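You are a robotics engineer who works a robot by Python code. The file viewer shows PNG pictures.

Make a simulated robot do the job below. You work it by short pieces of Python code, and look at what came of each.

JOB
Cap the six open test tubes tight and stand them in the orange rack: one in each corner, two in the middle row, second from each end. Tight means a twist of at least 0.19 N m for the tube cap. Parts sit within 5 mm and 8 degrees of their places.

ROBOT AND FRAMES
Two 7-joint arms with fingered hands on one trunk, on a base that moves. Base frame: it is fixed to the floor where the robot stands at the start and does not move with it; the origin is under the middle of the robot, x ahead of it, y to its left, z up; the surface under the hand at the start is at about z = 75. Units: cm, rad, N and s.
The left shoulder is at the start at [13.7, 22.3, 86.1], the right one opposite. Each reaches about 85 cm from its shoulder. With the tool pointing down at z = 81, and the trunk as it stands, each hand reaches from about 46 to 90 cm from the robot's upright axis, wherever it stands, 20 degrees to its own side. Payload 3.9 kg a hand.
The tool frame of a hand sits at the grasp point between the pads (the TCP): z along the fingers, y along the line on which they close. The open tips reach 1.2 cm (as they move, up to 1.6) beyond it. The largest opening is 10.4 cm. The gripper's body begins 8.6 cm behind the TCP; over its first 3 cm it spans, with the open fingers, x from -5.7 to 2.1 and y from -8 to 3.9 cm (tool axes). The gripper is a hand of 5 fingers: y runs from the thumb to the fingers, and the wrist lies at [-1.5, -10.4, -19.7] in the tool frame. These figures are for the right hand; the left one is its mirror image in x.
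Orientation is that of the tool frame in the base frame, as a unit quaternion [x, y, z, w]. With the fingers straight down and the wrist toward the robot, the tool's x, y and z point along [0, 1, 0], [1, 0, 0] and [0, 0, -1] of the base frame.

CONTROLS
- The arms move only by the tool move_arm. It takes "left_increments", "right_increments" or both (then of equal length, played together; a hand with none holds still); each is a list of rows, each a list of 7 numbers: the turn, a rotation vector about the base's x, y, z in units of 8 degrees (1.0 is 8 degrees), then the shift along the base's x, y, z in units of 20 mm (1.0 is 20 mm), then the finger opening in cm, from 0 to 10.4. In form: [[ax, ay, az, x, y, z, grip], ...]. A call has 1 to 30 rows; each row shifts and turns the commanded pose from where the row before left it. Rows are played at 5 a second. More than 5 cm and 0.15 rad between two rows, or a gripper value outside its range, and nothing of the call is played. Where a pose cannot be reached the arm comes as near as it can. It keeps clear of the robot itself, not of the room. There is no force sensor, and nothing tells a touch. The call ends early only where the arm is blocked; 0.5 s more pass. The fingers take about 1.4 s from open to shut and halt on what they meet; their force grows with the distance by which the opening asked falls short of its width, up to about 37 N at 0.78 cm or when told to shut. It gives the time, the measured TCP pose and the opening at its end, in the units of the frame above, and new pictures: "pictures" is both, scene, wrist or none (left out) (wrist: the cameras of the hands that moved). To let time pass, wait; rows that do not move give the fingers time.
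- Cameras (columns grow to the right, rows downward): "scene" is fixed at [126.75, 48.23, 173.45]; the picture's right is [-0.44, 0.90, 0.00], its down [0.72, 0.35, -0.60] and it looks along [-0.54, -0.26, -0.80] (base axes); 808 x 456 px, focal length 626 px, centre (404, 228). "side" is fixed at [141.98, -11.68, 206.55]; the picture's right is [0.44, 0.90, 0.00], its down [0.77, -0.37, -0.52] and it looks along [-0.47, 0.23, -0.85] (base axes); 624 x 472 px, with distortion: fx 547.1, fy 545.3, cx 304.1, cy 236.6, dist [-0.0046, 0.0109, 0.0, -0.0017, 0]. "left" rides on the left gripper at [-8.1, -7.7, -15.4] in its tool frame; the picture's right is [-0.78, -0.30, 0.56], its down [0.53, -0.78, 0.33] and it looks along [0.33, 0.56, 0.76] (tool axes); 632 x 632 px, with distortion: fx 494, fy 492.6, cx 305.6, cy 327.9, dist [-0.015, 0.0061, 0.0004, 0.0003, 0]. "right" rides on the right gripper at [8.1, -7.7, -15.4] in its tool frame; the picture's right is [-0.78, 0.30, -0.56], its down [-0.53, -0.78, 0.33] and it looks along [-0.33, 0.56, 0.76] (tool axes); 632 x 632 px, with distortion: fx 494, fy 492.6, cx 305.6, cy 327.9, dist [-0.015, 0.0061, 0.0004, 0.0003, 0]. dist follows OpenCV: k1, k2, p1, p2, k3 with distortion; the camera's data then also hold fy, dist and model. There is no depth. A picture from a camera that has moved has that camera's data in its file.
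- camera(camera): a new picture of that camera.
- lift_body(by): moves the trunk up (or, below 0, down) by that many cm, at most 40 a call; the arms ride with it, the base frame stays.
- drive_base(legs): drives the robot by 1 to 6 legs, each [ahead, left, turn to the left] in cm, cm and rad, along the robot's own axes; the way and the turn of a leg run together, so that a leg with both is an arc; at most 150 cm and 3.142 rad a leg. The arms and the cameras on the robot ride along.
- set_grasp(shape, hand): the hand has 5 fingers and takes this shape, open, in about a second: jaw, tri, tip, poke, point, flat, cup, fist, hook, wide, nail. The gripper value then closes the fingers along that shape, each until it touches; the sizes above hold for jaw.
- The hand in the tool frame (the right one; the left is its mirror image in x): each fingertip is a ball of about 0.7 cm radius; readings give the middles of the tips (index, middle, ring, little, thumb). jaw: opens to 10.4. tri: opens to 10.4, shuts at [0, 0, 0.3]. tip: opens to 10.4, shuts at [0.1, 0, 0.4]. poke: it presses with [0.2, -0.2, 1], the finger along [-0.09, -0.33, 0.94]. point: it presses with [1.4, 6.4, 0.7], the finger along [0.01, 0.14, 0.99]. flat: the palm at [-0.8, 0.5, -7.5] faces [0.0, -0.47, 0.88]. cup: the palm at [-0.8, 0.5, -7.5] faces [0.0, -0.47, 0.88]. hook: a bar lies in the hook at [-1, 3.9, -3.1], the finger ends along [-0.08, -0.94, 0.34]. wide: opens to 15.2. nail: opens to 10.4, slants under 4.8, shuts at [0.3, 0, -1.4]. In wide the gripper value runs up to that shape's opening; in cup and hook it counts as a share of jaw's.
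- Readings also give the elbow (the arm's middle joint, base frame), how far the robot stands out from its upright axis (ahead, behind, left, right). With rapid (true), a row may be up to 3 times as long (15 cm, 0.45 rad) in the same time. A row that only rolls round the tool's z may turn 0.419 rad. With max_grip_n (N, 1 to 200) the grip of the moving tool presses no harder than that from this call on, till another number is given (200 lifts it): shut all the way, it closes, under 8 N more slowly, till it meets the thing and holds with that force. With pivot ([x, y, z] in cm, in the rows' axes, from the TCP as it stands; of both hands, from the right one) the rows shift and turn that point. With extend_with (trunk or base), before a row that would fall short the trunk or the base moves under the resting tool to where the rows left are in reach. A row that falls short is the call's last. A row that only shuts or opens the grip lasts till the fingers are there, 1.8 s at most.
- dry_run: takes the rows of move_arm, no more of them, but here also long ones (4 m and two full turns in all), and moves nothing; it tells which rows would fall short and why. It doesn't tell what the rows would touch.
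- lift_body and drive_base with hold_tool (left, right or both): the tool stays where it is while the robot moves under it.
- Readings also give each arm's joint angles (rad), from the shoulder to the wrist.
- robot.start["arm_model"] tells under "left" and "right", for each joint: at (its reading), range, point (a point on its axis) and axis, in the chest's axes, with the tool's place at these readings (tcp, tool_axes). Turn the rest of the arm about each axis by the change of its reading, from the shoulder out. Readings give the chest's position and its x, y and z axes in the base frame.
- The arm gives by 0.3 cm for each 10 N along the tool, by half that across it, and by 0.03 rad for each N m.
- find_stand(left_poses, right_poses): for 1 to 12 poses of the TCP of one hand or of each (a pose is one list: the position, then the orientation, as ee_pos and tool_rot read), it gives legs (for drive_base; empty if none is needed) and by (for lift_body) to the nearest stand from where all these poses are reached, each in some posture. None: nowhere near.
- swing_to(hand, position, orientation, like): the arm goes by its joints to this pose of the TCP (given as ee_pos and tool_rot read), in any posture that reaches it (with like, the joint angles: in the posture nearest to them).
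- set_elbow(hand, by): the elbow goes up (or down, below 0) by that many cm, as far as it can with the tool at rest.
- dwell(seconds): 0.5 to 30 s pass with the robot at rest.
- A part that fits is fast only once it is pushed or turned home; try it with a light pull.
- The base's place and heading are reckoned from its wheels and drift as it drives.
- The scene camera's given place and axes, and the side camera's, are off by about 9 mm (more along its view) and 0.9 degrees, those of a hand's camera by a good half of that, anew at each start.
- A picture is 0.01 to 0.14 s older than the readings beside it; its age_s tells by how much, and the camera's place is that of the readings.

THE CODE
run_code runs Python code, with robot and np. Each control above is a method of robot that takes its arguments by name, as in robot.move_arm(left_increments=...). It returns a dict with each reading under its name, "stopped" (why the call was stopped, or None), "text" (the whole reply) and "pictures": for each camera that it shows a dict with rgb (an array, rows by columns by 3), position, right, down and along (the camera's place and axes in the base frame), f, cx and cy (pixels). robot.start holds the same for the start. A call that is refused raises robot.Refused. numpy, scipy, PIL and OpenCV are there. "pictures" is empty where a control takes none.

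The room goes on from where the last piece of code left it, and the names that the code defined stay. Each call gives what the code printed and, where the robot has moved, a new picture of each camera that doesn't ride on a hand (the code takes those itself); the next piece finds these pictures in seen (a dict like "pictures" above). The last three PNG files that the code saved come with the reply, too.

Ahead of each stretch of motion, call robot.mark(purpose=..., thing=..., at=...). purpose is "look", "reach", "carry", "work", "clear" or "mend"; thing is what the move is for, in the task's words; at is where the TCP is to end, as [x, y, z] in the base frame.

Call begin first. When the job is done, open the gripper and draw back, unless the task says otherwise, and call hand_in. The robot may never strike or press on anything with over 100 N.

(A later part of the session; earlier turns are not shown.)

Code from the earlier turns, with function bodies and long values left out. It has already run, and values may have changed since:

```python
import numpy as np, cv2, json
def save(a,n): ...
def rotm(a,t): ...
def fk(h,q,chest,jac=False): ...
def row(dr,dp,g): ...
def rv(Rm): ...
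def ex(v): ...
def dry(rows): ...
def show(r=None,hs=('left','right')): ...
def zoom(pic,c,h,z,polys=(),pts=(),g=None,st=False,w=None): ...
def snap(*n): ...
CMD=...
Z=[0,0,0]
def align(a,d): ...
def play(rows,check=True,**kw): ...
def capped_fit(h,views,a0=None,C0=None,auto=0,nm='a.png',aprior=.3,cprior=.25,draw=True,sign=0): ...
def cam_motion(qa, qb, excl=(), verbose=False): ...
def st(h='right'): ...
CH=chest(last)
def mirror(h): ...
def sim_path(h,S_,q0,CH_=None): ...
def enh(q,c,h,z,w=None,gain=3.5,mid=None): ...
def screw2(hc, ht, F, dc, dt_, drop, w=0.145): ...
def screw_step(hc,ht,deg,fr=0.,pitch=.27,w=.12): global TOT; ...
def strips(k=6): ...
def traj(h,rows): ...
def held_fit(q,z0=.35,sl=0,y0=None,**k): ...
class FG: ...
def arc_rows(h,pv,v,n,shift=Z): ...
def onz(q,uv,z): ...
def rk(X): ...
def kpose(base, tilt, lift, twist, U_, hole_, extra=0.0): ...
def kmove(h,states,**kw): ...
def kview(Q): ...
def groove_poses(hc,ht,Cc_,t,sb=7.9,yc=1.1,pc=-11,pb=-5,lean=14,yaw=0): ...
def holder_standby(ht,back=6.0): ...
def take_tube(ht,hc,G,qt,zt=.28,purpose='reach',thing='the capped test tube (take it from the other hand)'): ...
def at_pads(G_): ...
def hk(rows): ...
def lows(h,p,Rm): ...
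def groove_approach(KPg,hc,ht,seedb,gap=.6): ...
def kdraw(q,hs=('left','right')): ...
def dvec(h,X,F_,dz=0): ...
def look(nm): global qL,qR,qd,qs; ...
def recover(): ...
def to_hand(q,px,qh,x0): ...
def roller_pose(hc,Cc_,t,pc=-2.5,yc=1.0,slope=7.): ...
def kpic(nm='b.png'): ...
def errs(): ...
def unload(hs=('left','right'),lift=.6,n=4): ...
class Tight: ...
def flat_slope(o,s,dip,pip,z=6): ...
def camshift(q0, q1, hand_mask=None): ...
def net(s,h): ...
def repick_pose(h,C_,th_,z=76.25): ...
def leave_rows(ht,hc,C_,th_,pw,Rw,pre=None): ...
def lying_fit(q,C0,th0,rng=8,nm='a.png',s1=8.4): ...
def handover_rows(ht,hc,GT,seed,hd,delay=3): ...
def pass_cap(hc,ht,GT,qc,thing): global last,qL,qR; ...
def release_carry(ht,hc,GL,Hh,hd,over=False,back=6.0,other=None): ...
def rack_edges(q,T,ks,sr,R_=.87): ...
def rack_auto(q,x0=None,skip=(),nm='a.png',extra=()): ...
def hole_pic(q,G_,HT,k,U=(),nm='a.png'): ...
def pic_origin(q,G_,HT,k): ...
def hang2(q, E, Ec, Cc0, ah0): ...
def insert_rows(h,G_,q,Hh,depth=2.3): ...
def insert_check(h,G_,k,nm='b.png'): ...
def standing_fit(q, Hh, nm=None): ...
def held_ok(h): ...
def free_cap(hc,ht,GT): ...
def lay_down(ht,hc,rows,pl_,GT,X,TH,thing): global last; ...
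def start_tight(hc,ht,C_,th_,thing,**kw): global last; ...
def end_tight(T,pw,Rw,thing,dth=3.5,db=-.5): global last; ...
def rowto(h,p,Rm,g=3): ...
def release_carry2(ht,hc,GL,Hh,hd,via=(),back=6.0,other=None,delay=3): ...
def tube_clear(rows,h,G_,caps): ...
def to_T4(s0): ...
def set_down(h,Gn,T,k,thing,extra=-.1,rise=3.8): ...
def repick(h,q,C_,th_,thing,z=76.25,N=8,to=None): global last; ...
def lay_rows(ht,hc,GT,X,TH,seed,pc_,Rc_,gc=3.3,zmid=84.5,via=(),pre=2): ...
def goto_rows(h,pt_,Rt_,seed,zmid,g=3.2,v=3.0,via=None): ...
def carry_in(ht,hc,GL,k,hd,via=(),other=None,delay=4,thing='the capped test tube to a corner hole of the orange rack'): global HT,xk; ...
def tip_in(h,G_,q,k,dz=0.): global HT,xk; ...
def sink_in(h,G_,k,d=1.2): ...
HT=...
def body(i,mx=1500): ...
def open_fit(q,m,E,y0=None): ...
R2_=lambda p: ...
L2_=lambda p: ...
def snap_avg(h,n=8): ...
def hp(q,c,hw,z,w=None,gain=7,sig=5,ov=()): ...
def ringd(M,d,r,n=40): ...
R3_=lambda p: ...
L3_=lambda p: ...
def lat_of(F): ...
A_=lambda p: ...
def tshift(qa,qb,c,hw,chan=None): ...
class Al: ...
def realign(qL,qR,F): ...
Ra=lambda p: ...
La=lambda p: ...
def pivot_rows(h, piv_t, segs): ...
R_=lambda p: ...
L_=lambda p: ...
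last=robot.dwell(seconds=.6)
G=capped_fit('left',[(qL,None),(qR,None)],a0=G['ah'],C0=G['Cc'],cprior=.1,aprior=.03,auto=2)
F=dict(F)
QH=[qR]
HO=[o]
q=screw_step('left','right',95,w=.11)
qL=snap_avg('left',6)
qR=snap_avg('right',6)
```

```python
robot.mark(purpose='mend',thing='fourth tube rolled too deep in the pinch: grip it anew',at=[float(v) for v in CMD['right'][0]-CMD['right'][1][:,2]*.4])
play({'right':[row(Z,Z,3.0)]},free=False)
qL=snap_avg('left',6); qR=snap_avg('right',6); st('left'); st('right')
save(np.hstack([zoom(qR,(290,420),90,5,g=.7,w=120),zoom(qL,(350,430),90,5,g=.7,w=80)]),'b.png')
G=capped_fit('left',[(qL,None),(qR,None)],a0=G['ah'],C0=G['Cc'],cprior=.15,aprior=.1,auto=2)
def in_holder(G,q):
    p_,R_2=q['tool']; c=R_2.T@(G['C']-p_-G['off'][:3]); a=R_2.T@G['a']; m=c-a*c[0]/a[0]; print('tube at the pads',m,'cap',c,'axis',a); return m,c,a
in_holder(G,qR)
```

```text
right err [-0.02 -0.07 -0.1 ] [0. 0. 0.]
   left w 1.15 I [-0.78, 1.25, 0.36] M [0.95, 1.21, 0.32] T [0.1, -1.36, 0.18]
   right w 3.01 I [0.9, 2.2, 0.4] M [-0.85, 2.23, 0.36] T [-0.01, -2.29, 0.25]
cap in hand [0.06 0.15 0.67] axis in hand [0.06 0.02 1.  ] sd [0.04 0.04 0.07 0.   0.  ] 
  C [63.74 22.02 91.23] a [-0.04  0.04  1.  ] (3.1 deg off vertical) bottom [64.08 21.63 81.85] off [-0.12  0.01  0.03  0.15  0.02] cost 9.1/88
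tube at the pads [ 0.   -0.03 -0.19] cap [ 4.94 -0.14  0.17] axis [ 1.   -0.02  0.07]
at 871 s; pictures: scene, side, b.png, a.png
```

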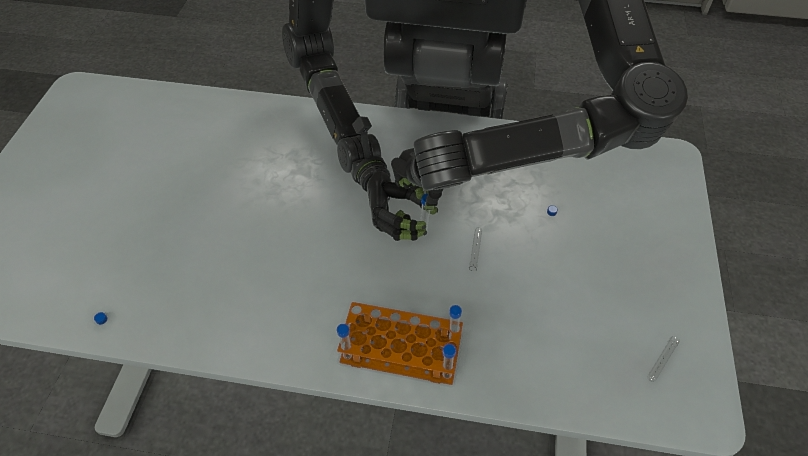

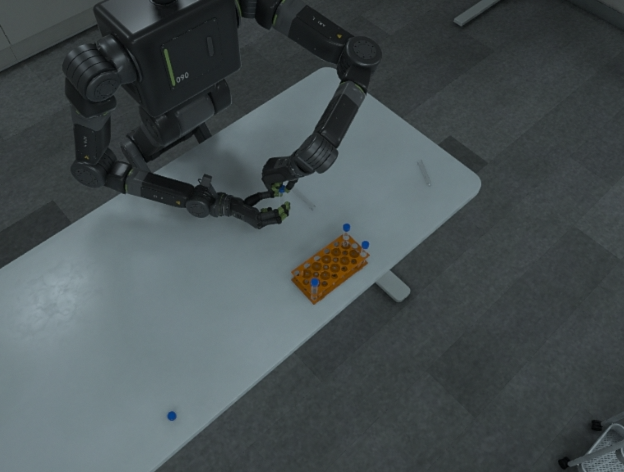

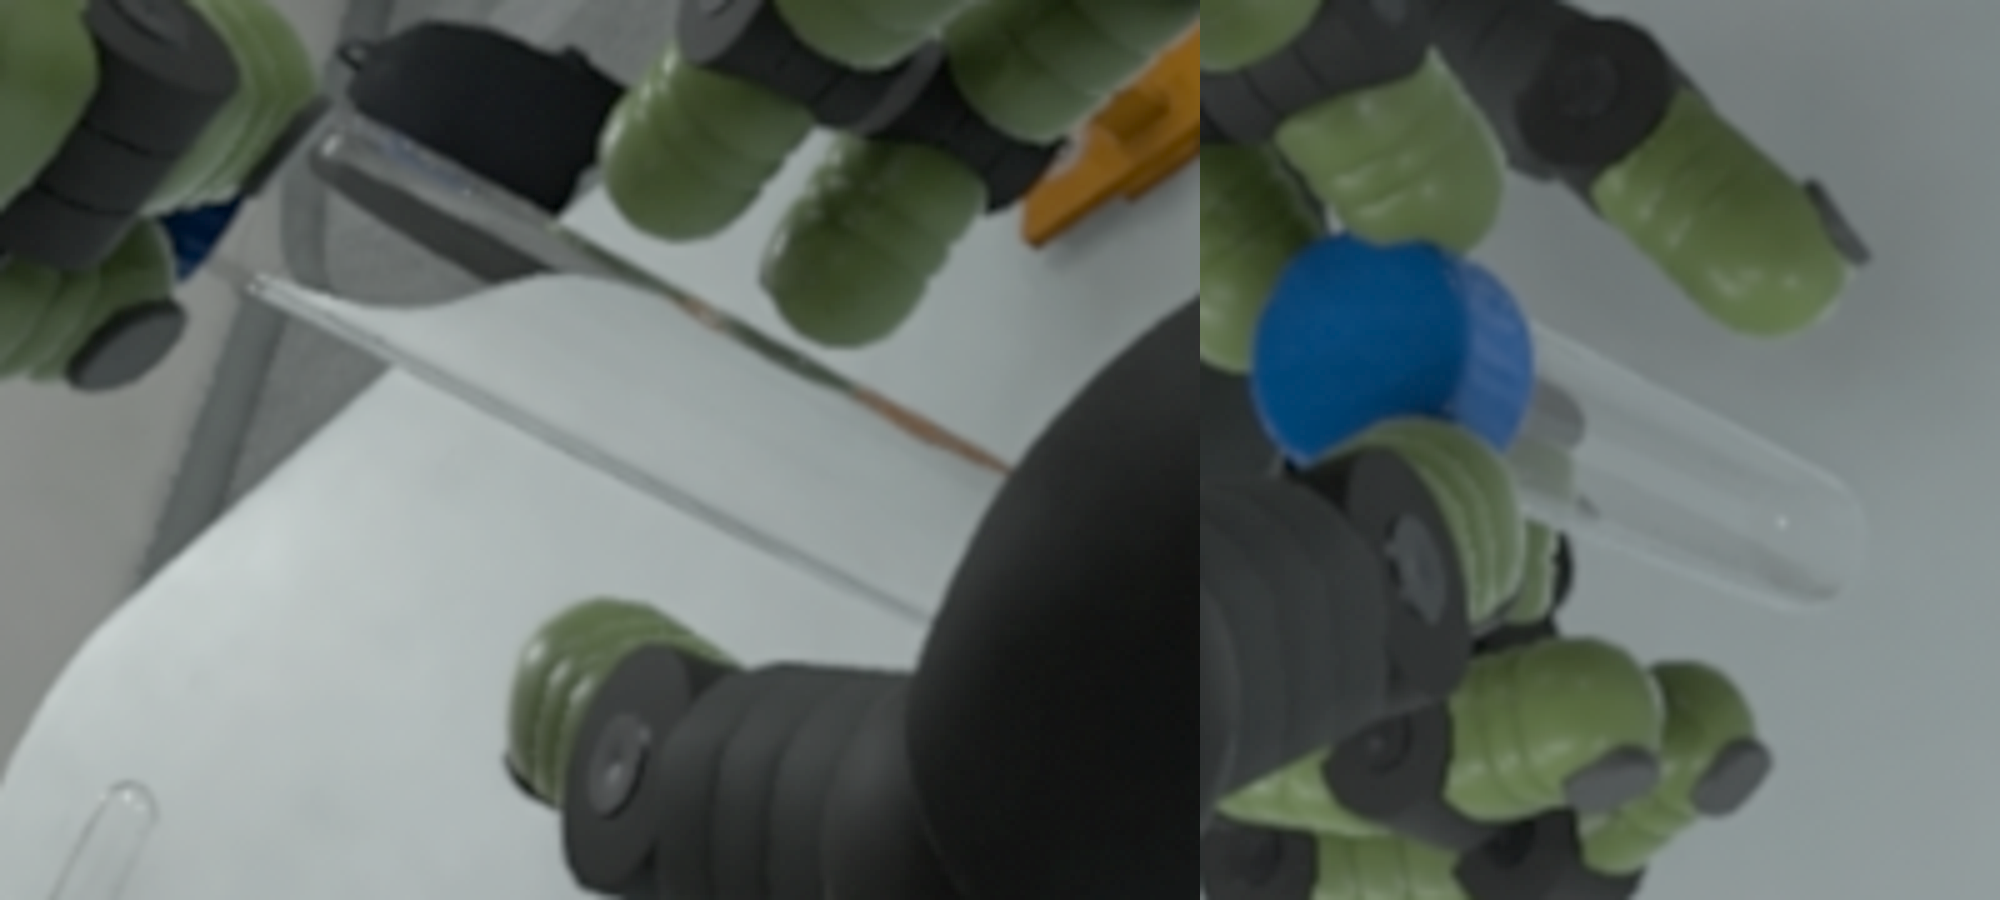

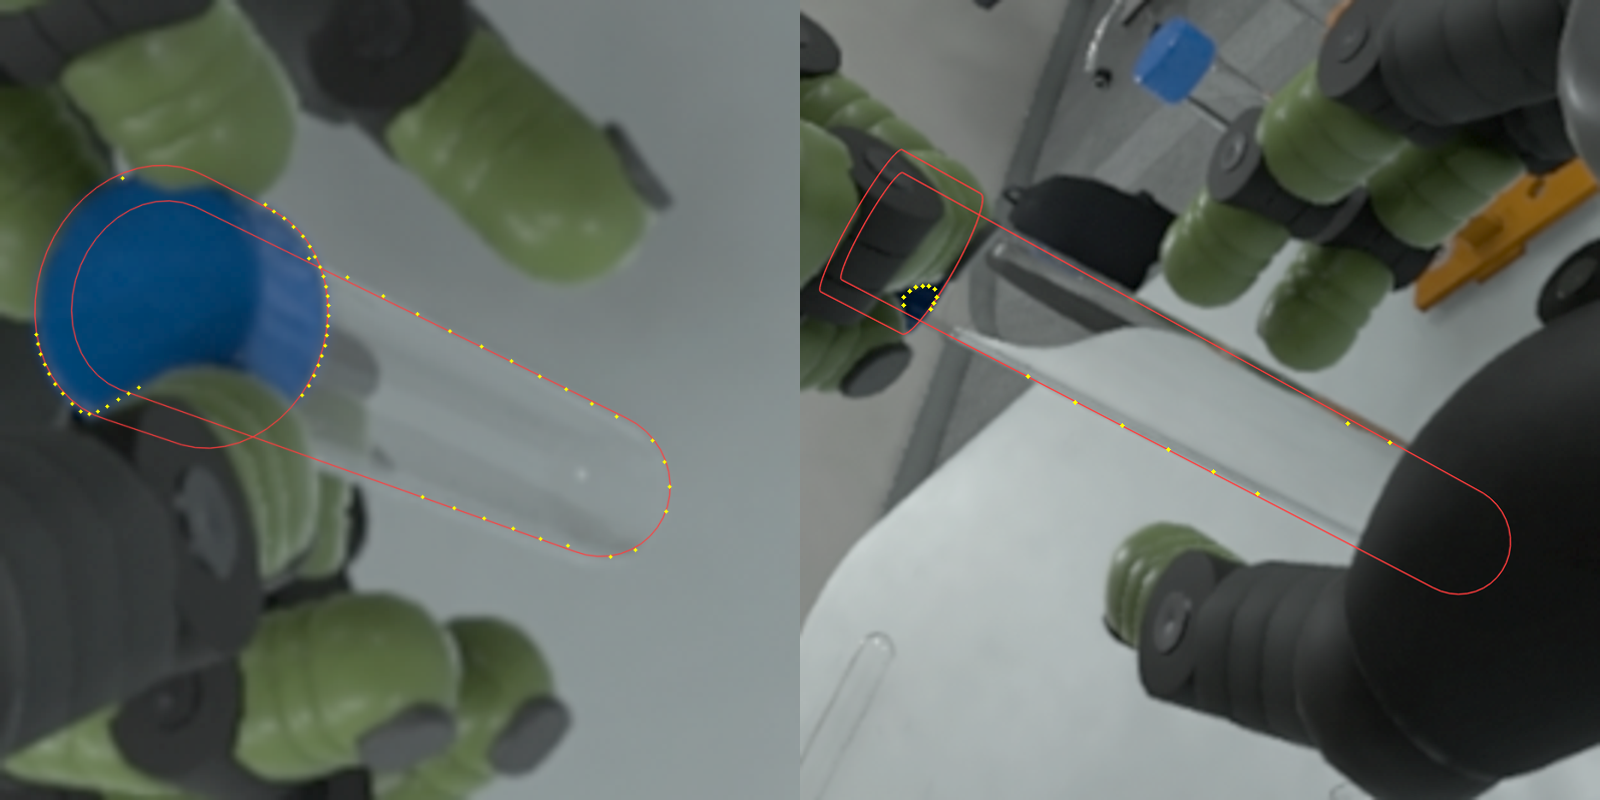

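```python
def reseat(hc,ht,G,qt,back_deg,zt=.28,yt=-.17,g=3.0):
    # holder is open: it centres its pads on the hanging tube while the cap hand winds back about the tube's axis
    m,c,a=in_holder(G,qt); sx=mirror(ht)[0]; pr,Rr=CMD[ht]; ac=Rr@a; X0=pr+Rr@m
    Rg=align(Rr[:,0]*sx,ac)@Rr; pg=X0-Rg@np.array([0,yt,zt]); d_=pg-pr; v=rv(Rg@Rr.T); print('holder moves',Rr.T@d_,np.degrees(v))
    F['d']=G['a'].copy(); F['Cc']=G['Cc'].copy()
    if back_deg:
        A=screw2(hc,ht,F,-back_deg,0,0,w=.14)[hc]; n=len(A); f=np.sin(np.pi*(np.arange(n)+.5)/n); f/=f.sum(); rows={hc:A,ht:[row(v*k,d_*k,g) for k in f]}
    else: rows={ht:[row(v*k,d_*k,g) for k in(.3,.45,.25)]}
    play(rows,free=False); qc=snap_avg(hc,3); qt=snap_avg(ht,3)
    G2=capped_fit(hc,[(qc,None),(qt,None)],a0=G['ah'],C0=G['Cc'],cprior=.08,aprior=.02,auto=2); in_holder(G2,qt); return G2,qc,qt
G,qL,qR=reseat('left','right',G,qR,45); TOT=145; print(last['left_joint angles'])
```

```text
tube at the pads [ 0.   -0.03 -0.19] cap [ 4.94 -0.14  0.17] axis [ 1.   -0.02  0.07]
holder moves [ 0.02  0.14 -0.47] [-4.16 -1.11 -0.11]
   left err [-0.1  -0.05  0.11] [-0. -0.  0.]
   right err [-0.01 -0.04  0.03] [ 0. -0. -0.]
cap in hand [0.11 0.14 0.71] axis in hand [0.09 0.03 1.  ] sd [0.03 0.03 0.06 0.   0.  ] 
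  C [63.75 21.97 91.24] a [-0.06  0.06  1.  ] (4.7 deg off vertical) bottom [64.31 21.45 81.88] off [-0.05 -0.01 -0.03  0.02 -0.02] cost 11.8/75
tube at the pads [ 0.   -0.11  0.2 ] cap [ 4.97 -0.22  0.26] axis [ 1.   -0.02  0.01]
[1.26, 0.604, -1.457, 1.799, 1.785, -1.086, -0.831]
at 873 s; pictures: scene, side, a.png
```

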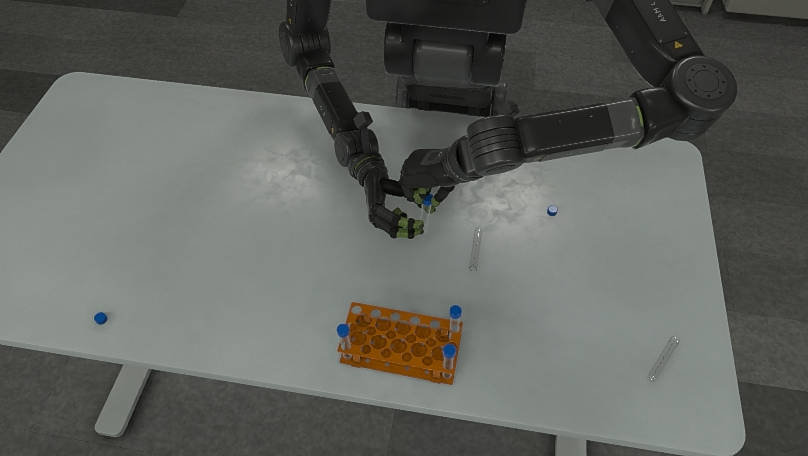

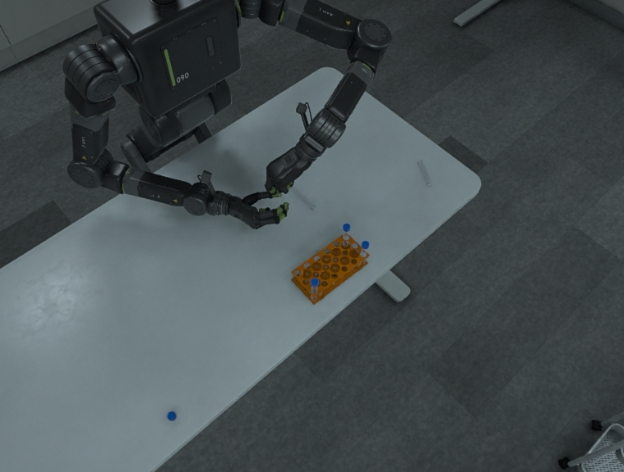

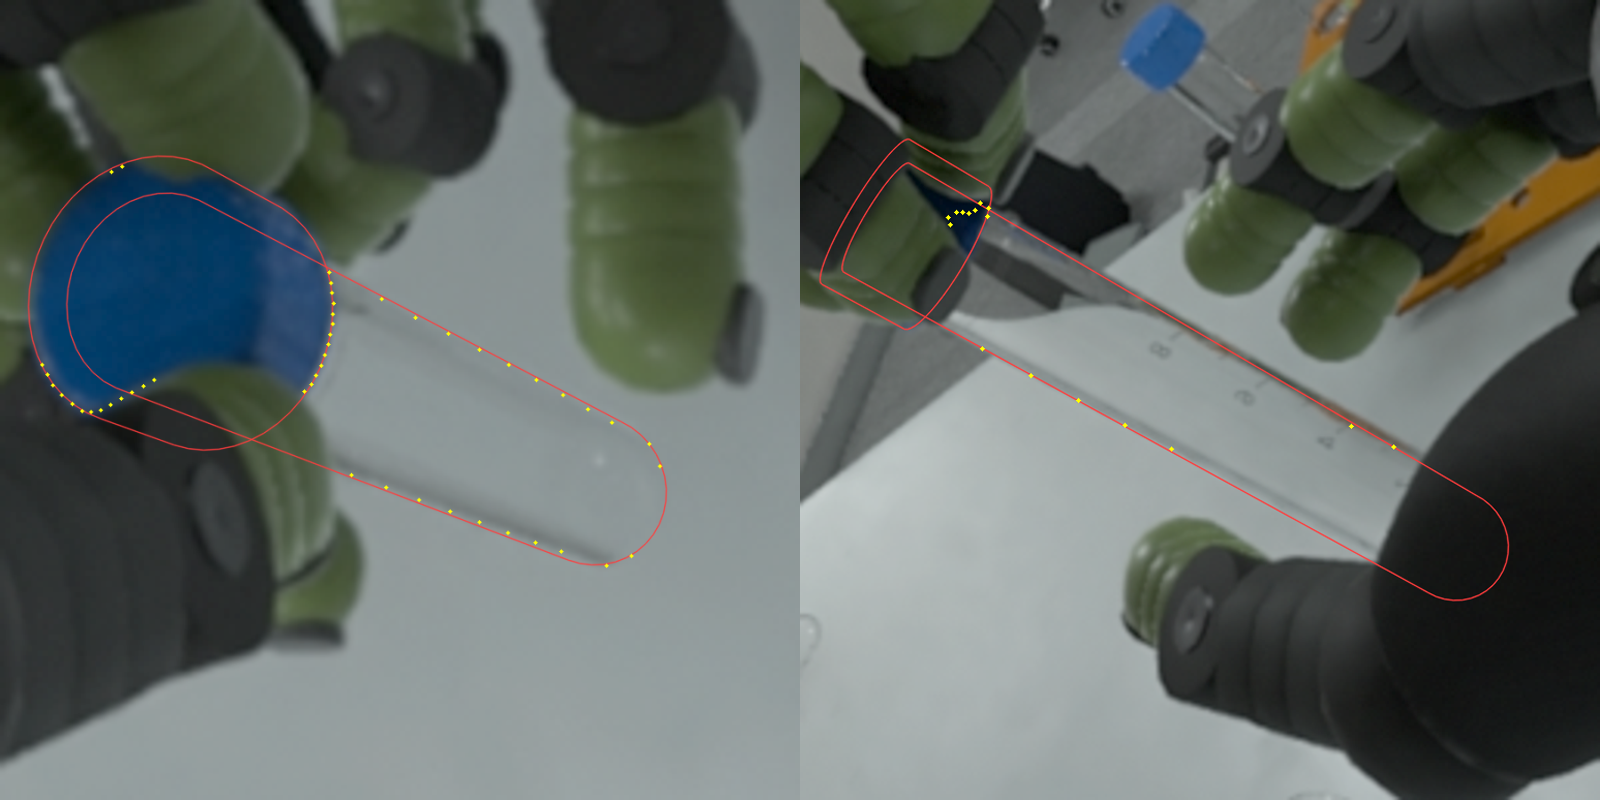

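```python
play({'right':[row(Z,Z,2.0)]},free=False,max_grip_n=13) if False else None
play({'right':[row(Z,Z,0)]},free=False,max_grip_n=13); last=robot.dwell(seconds=.5); st('left'); st('right')
qL,qR=snap('left','right'); o=held_fit(qR,z0=.2); print(o['z'],o['sl'],o['y0'])
G=capped_fit('left',[(qL,None),(qR,None)],a0=G['ah'],C0=G['Cc'],cprior=.08,aprior=.02,auto=2); in_holder(G,qR)
save(o['im'],'b.png')
```

```text
right err [-0.   -0.03  0.02] [ 0. -0. -0.]
   left w 1.13 I [-0.86, 1.14, 0.41] M [0.96, 1.08, 0.28] T [-0.05, -1.37, 0.28]
   right w 0.76 I [0.82, 0.77, 0.43] M [-0.79, 0.9, 0.3] T [-0.04, -1.59, 0.3]
-0.23590541231883805 0.04321591609989631 -0.37750000000000006
cap in hand [0.09 0.14 0.72] axis in hand [0.07 0.05 1.  ] sd [0.03 0.04 0.05 0.   0.01] 
  C [63.71 21.96 91.22] a [-0.04  0.08  1.  ] (4.9 deg off vertical) bottom [64.08 21.24 81.85] off [-0.01 -0.01 -0.04 -0.12 -0.03] cost 10.1/64
tube at the pads [ 0.   -0.29  0.06] cap [ 4.96 -0.31  0.23] axis [ 1.   -0.    0.03]
at 875 s; pictures: scene, side, a.png, b.png
```

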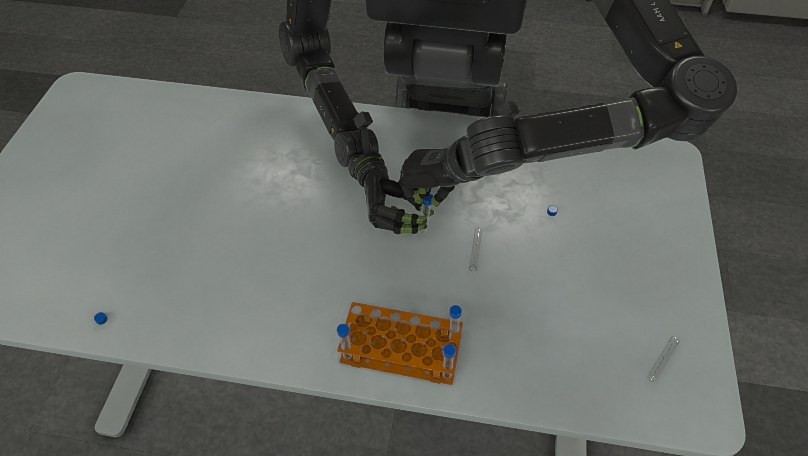

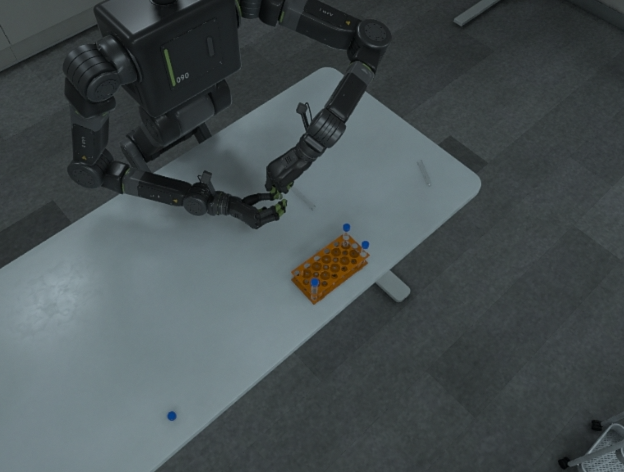

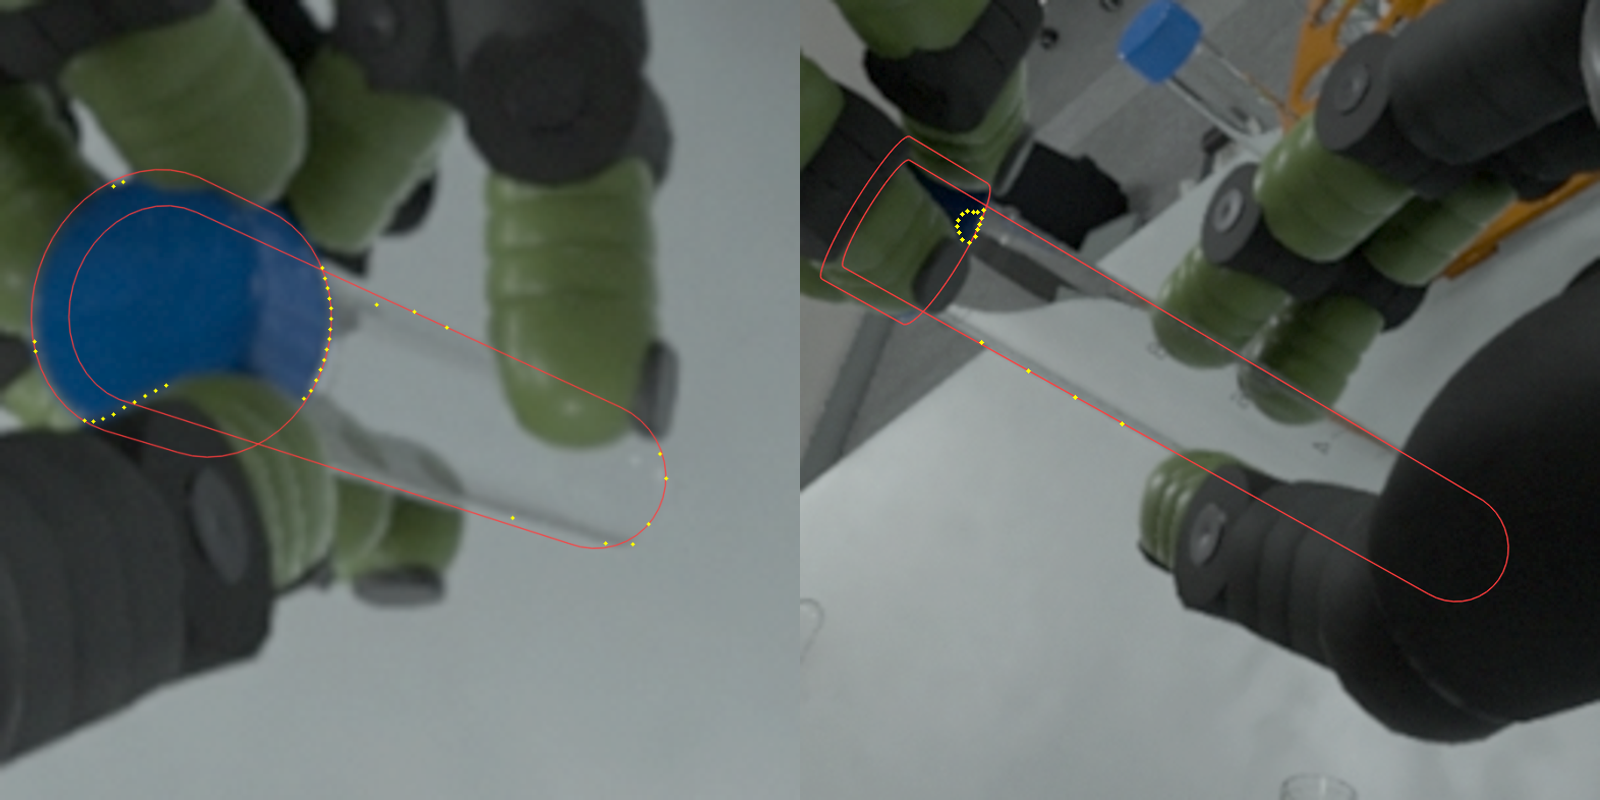

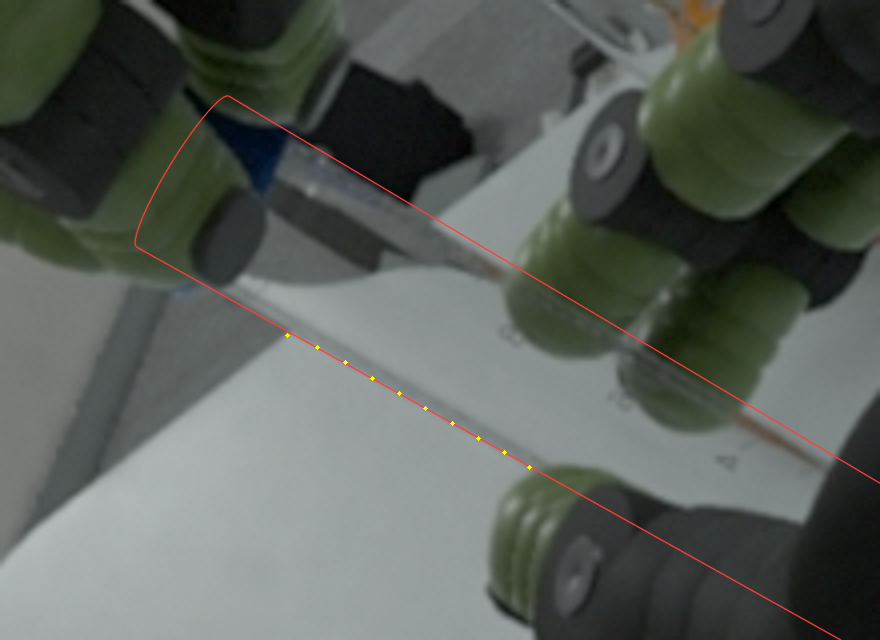

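```python
F['d']=np.array([-.045,.07,1.]); F['d']/=np.linalg.norm(F['d']); F['Cc']=np.array([.07,.13,.68]); F['Mt']=o['Mt']; F['dt']=o['dt']
robot.mark(purpose='work',thing='screw the fourth cap on',at=[float(v) for v in CMD['left'][0]])
QH=[qR]; HO=[o]
q=screw_step('left','right',55,w=.12); print(cam_motion(QH[0],q).round(2)); st('left'); st('right'); print(last['left_joint angles'])
save(strips(),'b.png'); save(HO[-1]['im'],'a.png')
```

```text
left err [-0.06  0.09  0.2 ] [-0.  0. -0.]
200 z -0.27 slope 0.02 tips [[0.77, 0.43], [0.9, 0.3], [-1.62, 0.33]] q [1.932, -1.602, -1.676]
[ 0.14  0.58 -0.61 -0.24 -0.58  0.17]
   left w 1.07 I [-0.81, 1.16, 0.36] M [1.01, 1.1, 0.31] T [0.06, -1.37, 0.3]
   right w 0.74 I [0.82, 0.77, 0.43] M [-0.79, 0.9, 0.3] T [0.18, -1.62, 0.33]
[1.337, 0.326, -1.501, 1.508, 1.932, -1.602, -1.676]
at 878 s; pictures: scene, side, b.png, a.png
```

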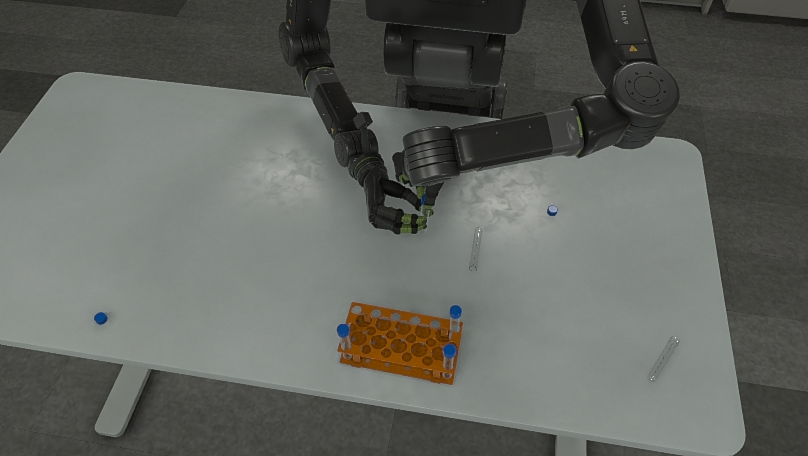

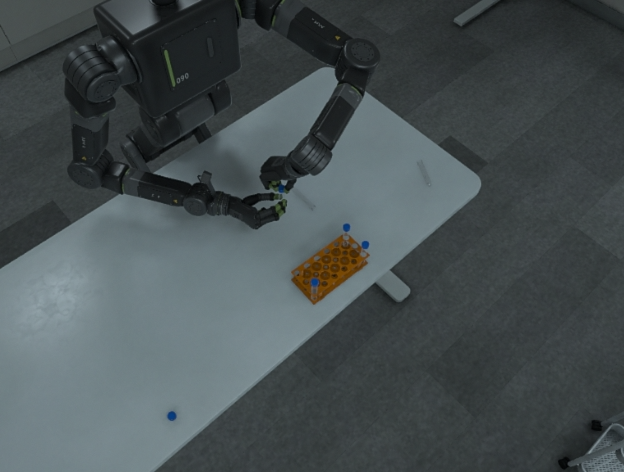

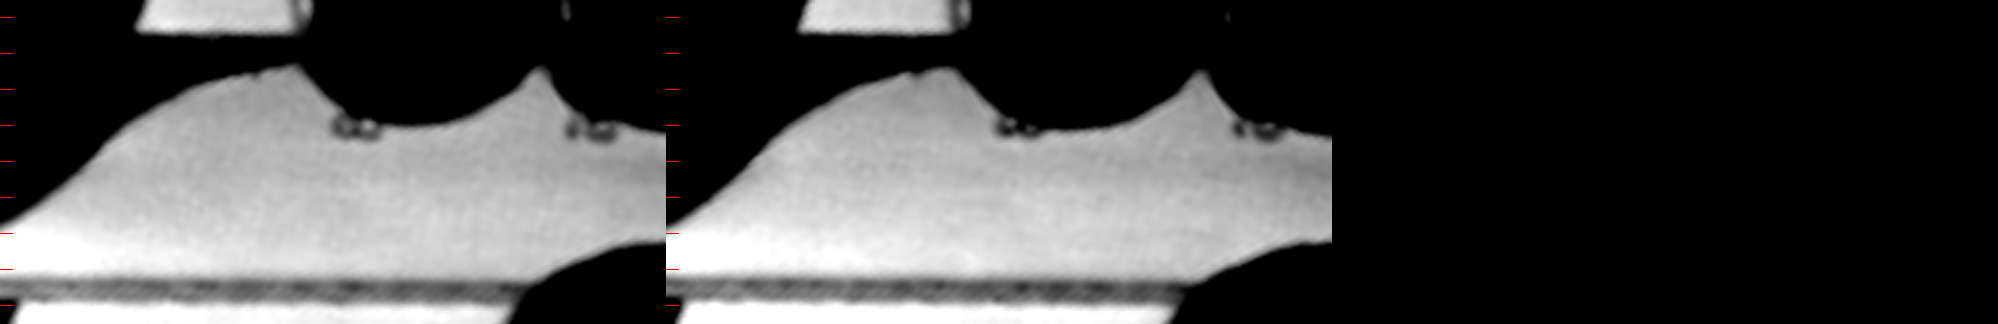

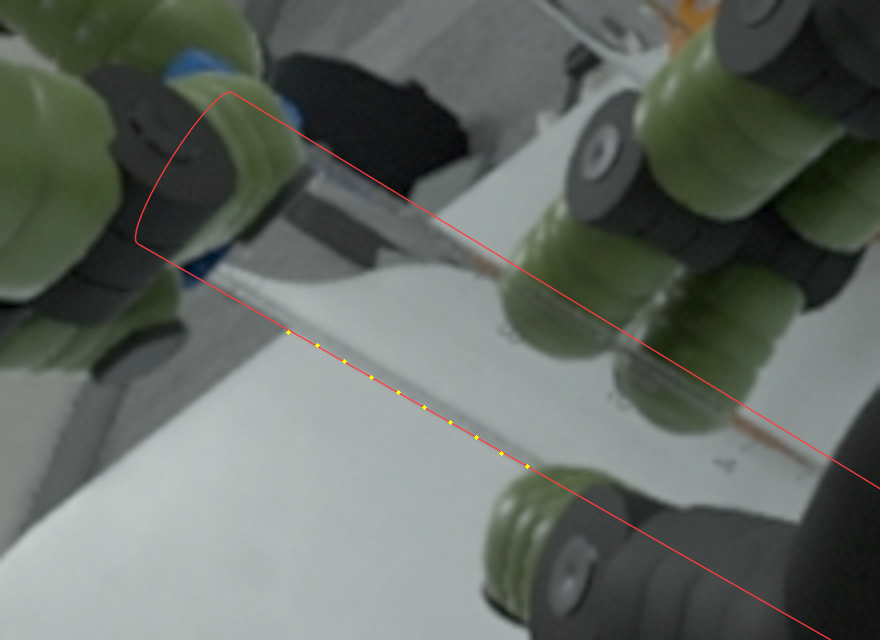

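```python
print(dry(screw2('left','right',F,105,0,.1,w=.12))[:200])
q=screw_step('left','right',95,w=.13); print(cam_motion(QH[0],q).round(2)); st('left'); st('right'); print(last['left_joint angles'])
save(strips(),'b.png'); save(HO[-1]['im'],'a.png')
```

```text
every row is in reach
   left err [-0.07  0.    0.15] [ 0.  0. -0.]
295 z -0.18 slope -0.06 tips [[0.99, 0.48], [0.9, 0.3], [-1.62, 0.33]] q [1.585, -1.841, -2.854]
[ 0.87  0.3  -0.59  0.05 -0.32  0.31]
   left w 1.08 I [-0.86, 1.14, 0.27] M [0.82, 1.06, 0.36] T [-0.04, -1.49, 0.3]
   right w 0.72 I [0.78, 0.99, 0.48] M [-0.79, 0.9, 0.3] T [0.18, -1.62, 0.33]
[1.573, 0.084, -1.824, 1.705, 1.585, -1.841, -2.854]
at 881 s; pictures: scene, side, b.png, a.png
```

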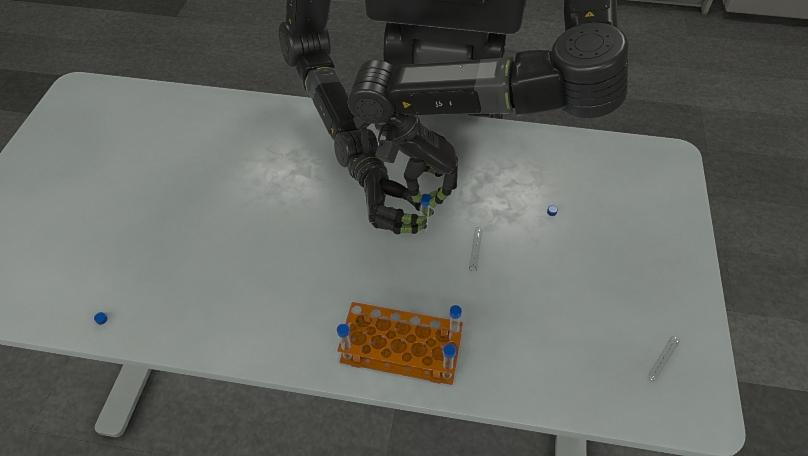

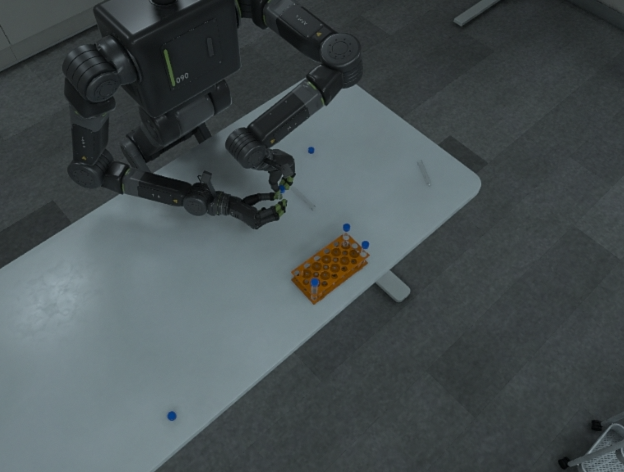

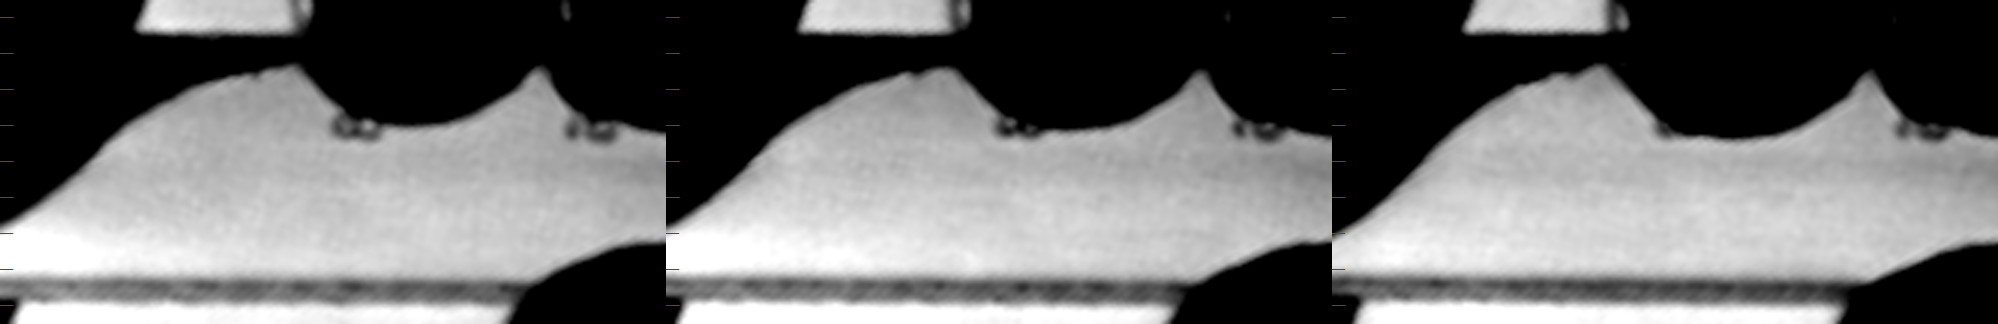

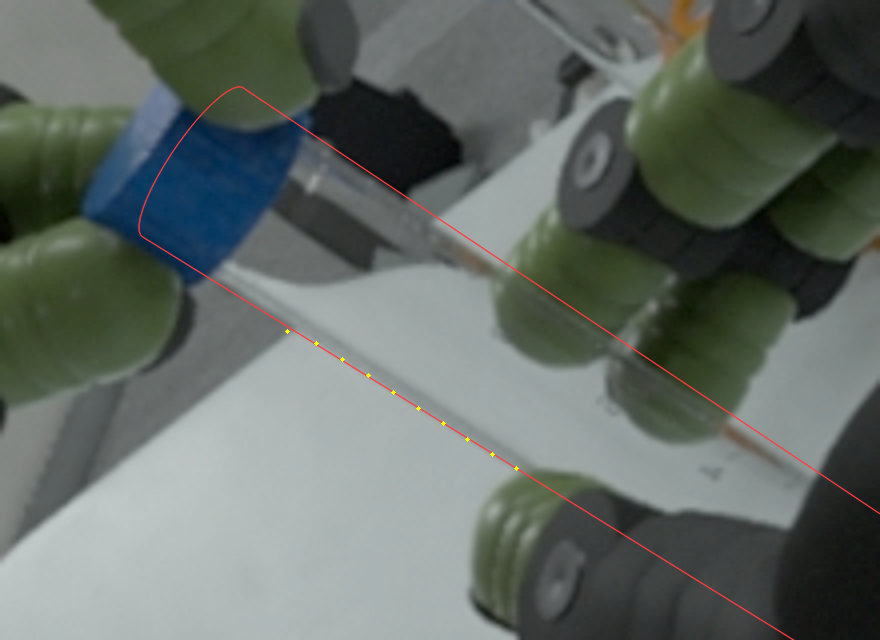

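```python
qL,qR=snap('left','right')
G=capped_fit('left',[(qL,None),(qR,None)],a0=G['ah'],C0=[.07,.13,.68],cprior=.1,aprior=.05,auto=2); in_holder(G,qR)
```

```text
cap in hand [0.01 0.11 0.71] axis in hand [0.1  0.08 0.99] sd [0.03 0.03 0.06 0.01 0.01] 
  C [63.85 21.95 91.27] a [0.   0.05 1.  ] (2.8 deg off vertical) bottom [63.83 21.5  81.88] off [-0.06  0.25  0.06 -0.09  0.51] cost 14.3/100
tube at the pads [ 0.   -0.3   0.01] cap [ 4.88 -0.1   0.05] axis [1.   0.04 0.01]
at 881 s; pictures: a.png
```

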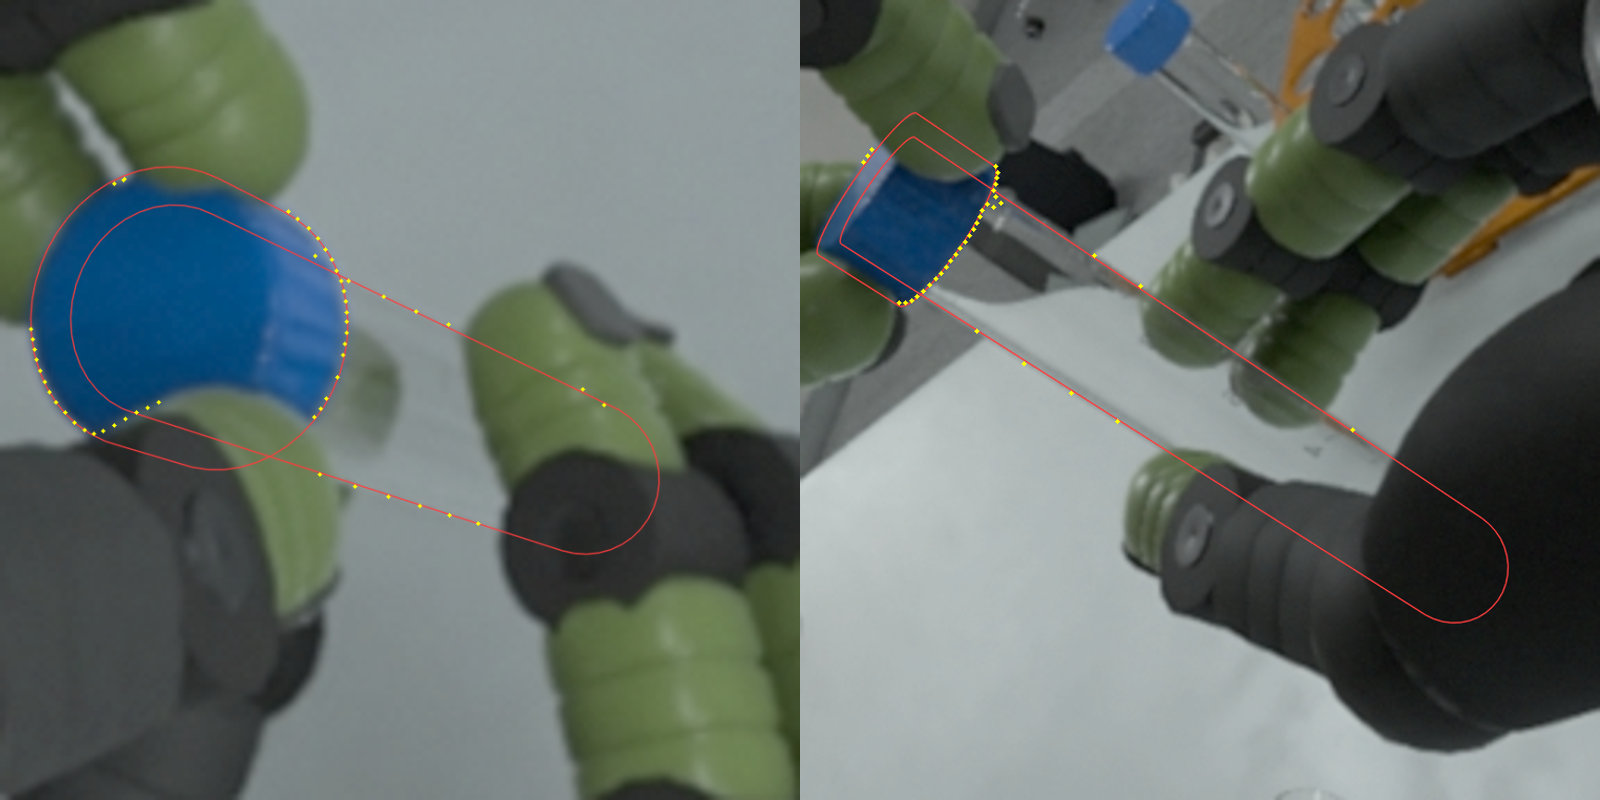

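```python
def wind_back(hc,ht,G,deg,zc=.48,g=3.4,w=.2):
    pl,Rl=CMD[hc]; C=pl+Rl@G['Cc']; a=G['a']; v0=rv(align(-Rl[:,2],a)); n=int(np.ceil(np.radians(deg)/.14))+1; sp=np.ones(n); sp[0]=sp[-1]=.5; t=np.cumsum(sp)/sp.sum()
    rows=[row(Z,Z,g)]; p_,R_2=pl,Rl
    for k in t:
        Rn=rotm(a,np.radians(deg)*k)@ex(v0*k)@Rl; pn=C-Rn@(G['Cc']*(1-k)+np.array([0,.06,zc])*k); rows.append(row(rv(Rn@R_2.T),pn-p_,g)); p_,R_2=pn,Rn
    return {hc:rows}
rows=wind_back('left','right',G,130); print(dry(rows)[:100])
robot.mark(purpose='reach',thing='fourth cap: second grip for the rest of the thread',at=[float(v) for v in CMD['left'][0]])
play(rows,free=False); TOT-=130; st('left'); st('right')
qL=snap_avg('left',3); qR=snap_avg('right',3); m,c,a=in_holder(G,qR)
G2=capped_fit('right',[(qR,None),(qL,None)],a0=a,C0=c,cprior=.15,aprior=.04,auto=2)
p_,R_2=qL['tool']; print('cap in the left hand',R_2.T@(G2['C']-p_-G2['off'][:3]),R_2.T@G2['a'],at_pads(G2),last['left_joint angles'])
```

```text
every row is in reach
   left err [-0.11  0.09  0.29] [-0. -0.  0.]
   left w 3.42 I [-0.84, 2.46, 0.42] M [0.94, 2.37, 0.37] T [0.06, -2.49, 0.26]
   right w 0.78 I [0.87, 0.93, 0.41] M [-0.91, 0.9, 0.46] T [0.07, -1.5, 0.36]
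tube at the pads [ 0.   -0.26 -0.12] cap [ 4.89 -0.06 -0.08] axis [1.   0.04 0.01]
cap in hand [ 4.81  0.01 -0.18] axis in hand [ 1.    0.02 -0.01] sd [0.03 0.1  0.1  0.03 0.03] 
  C [63.99 21.6  91.14] a [ 0.01 -0.04 -1.  ] (177.7 deg off vertical) bottom [ 63.86  21.94 100.54] off [-0.03  0.03 -0.06 -0.1   0.35] cost 10.9/94
cap in the left hand [0.37 0.4  0.63] [ 0.   -0.01  1.  ] [ 0.   -0.1  -0.16] [1.442, 0.525, -1.688, 1.674, 2.086, -1.105, -1.297]
at 886 s; pictures: scene, side, a.png
```

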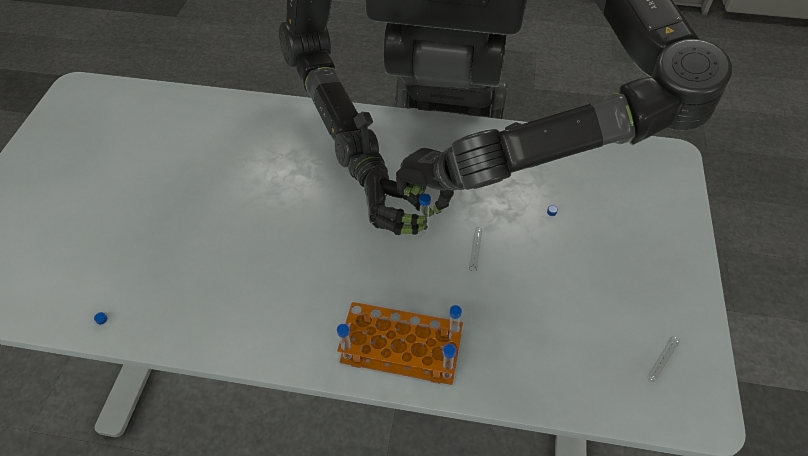

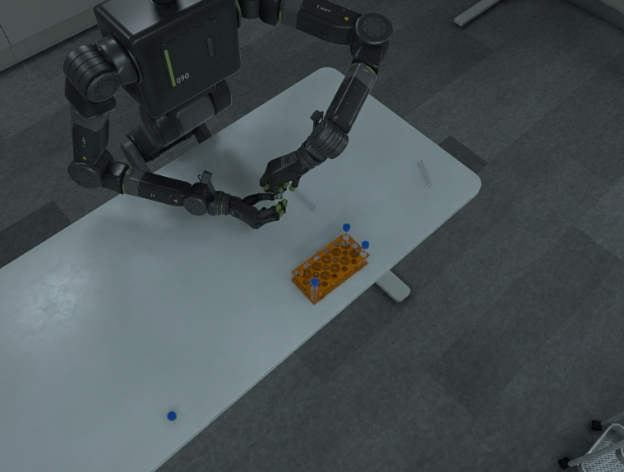

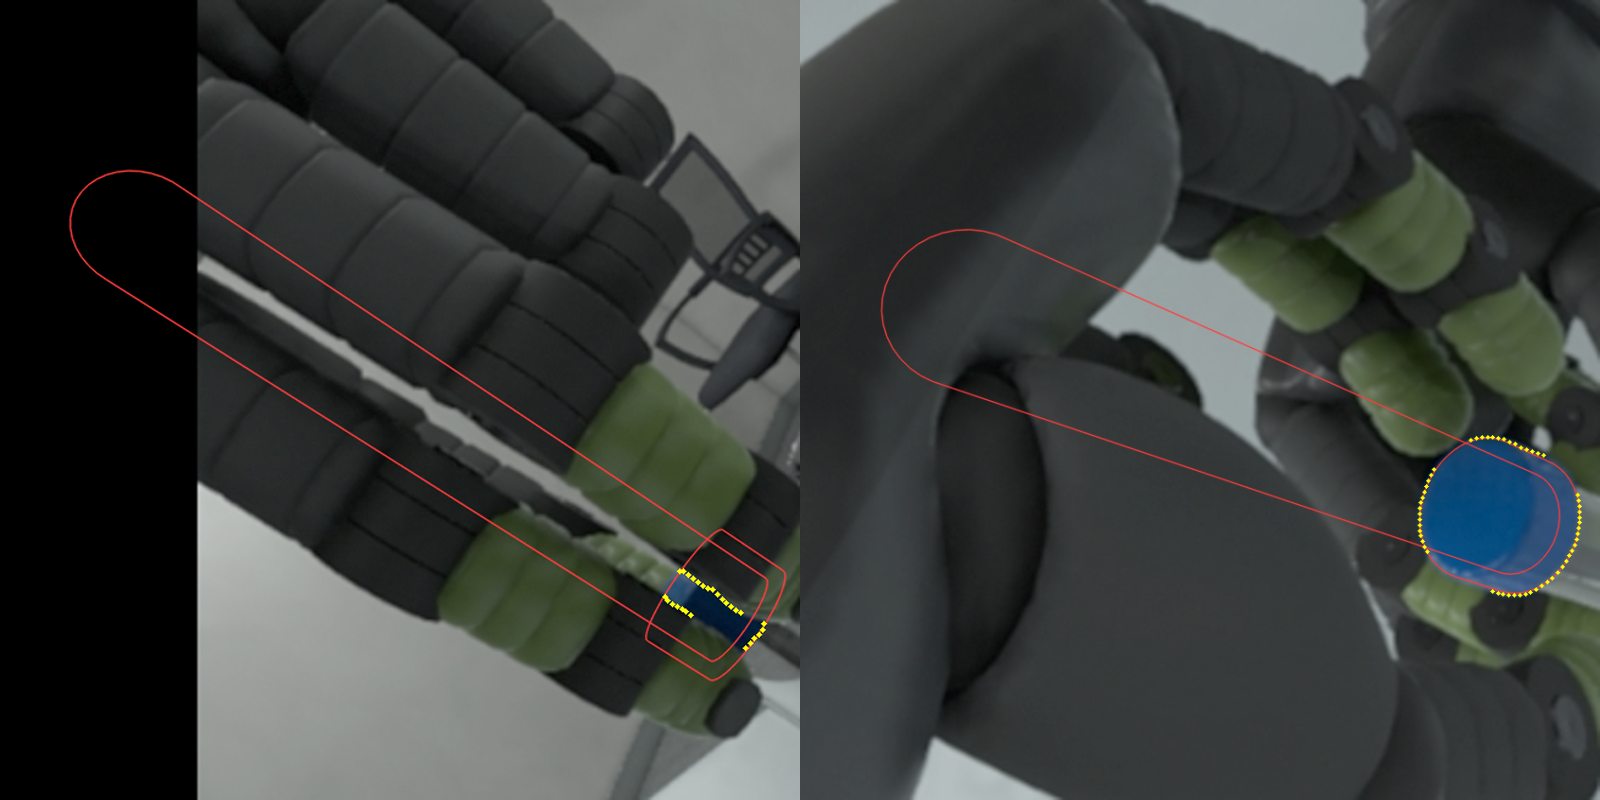

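```python
G2=capped_fit('right',[(qR,None),(qL,None)],a0=-a,C0=c,cprior=.15,aprior=.04,auto=2)
p_,R_2=qL['tool']; print('cap in the left hand',R_2.T@(G2['C']-p_-G2['off'][:3]),R_2.T@G2['a'],at_pads(G2),last['left_joint angles'])
print(qL['tool'][0]-CMD['left'][0],qR['tool'][0]-CMD['right'][0])
```

```text
cap in hand [ 4.83 -0.07 -0.16] axis in hand [-1.   -0.04  0.03] sd [0.03 0.04 0.09 0.   0.  ] 
  C [63.91 21.62 91.15] a [0.   0.01 1.  ] (0.8 deg off vertical) bottom [63.9  21.49 81.76] off [-0.11  0.03 -0.07 -0.15  0.34] cost 18.3/113
cap in the left hand [0.36 0.39 0.6 ] [ 0.02  0.03 -1.  ] [ 0.   -0.26 -0.03] [1.442, 0.525, -1.688, 1.674, 2.086, -1.105, -1.297]
[-0.09  0.12  0.31] [0.   0.01 0.03]
at 886 s; pictures: a.png
```

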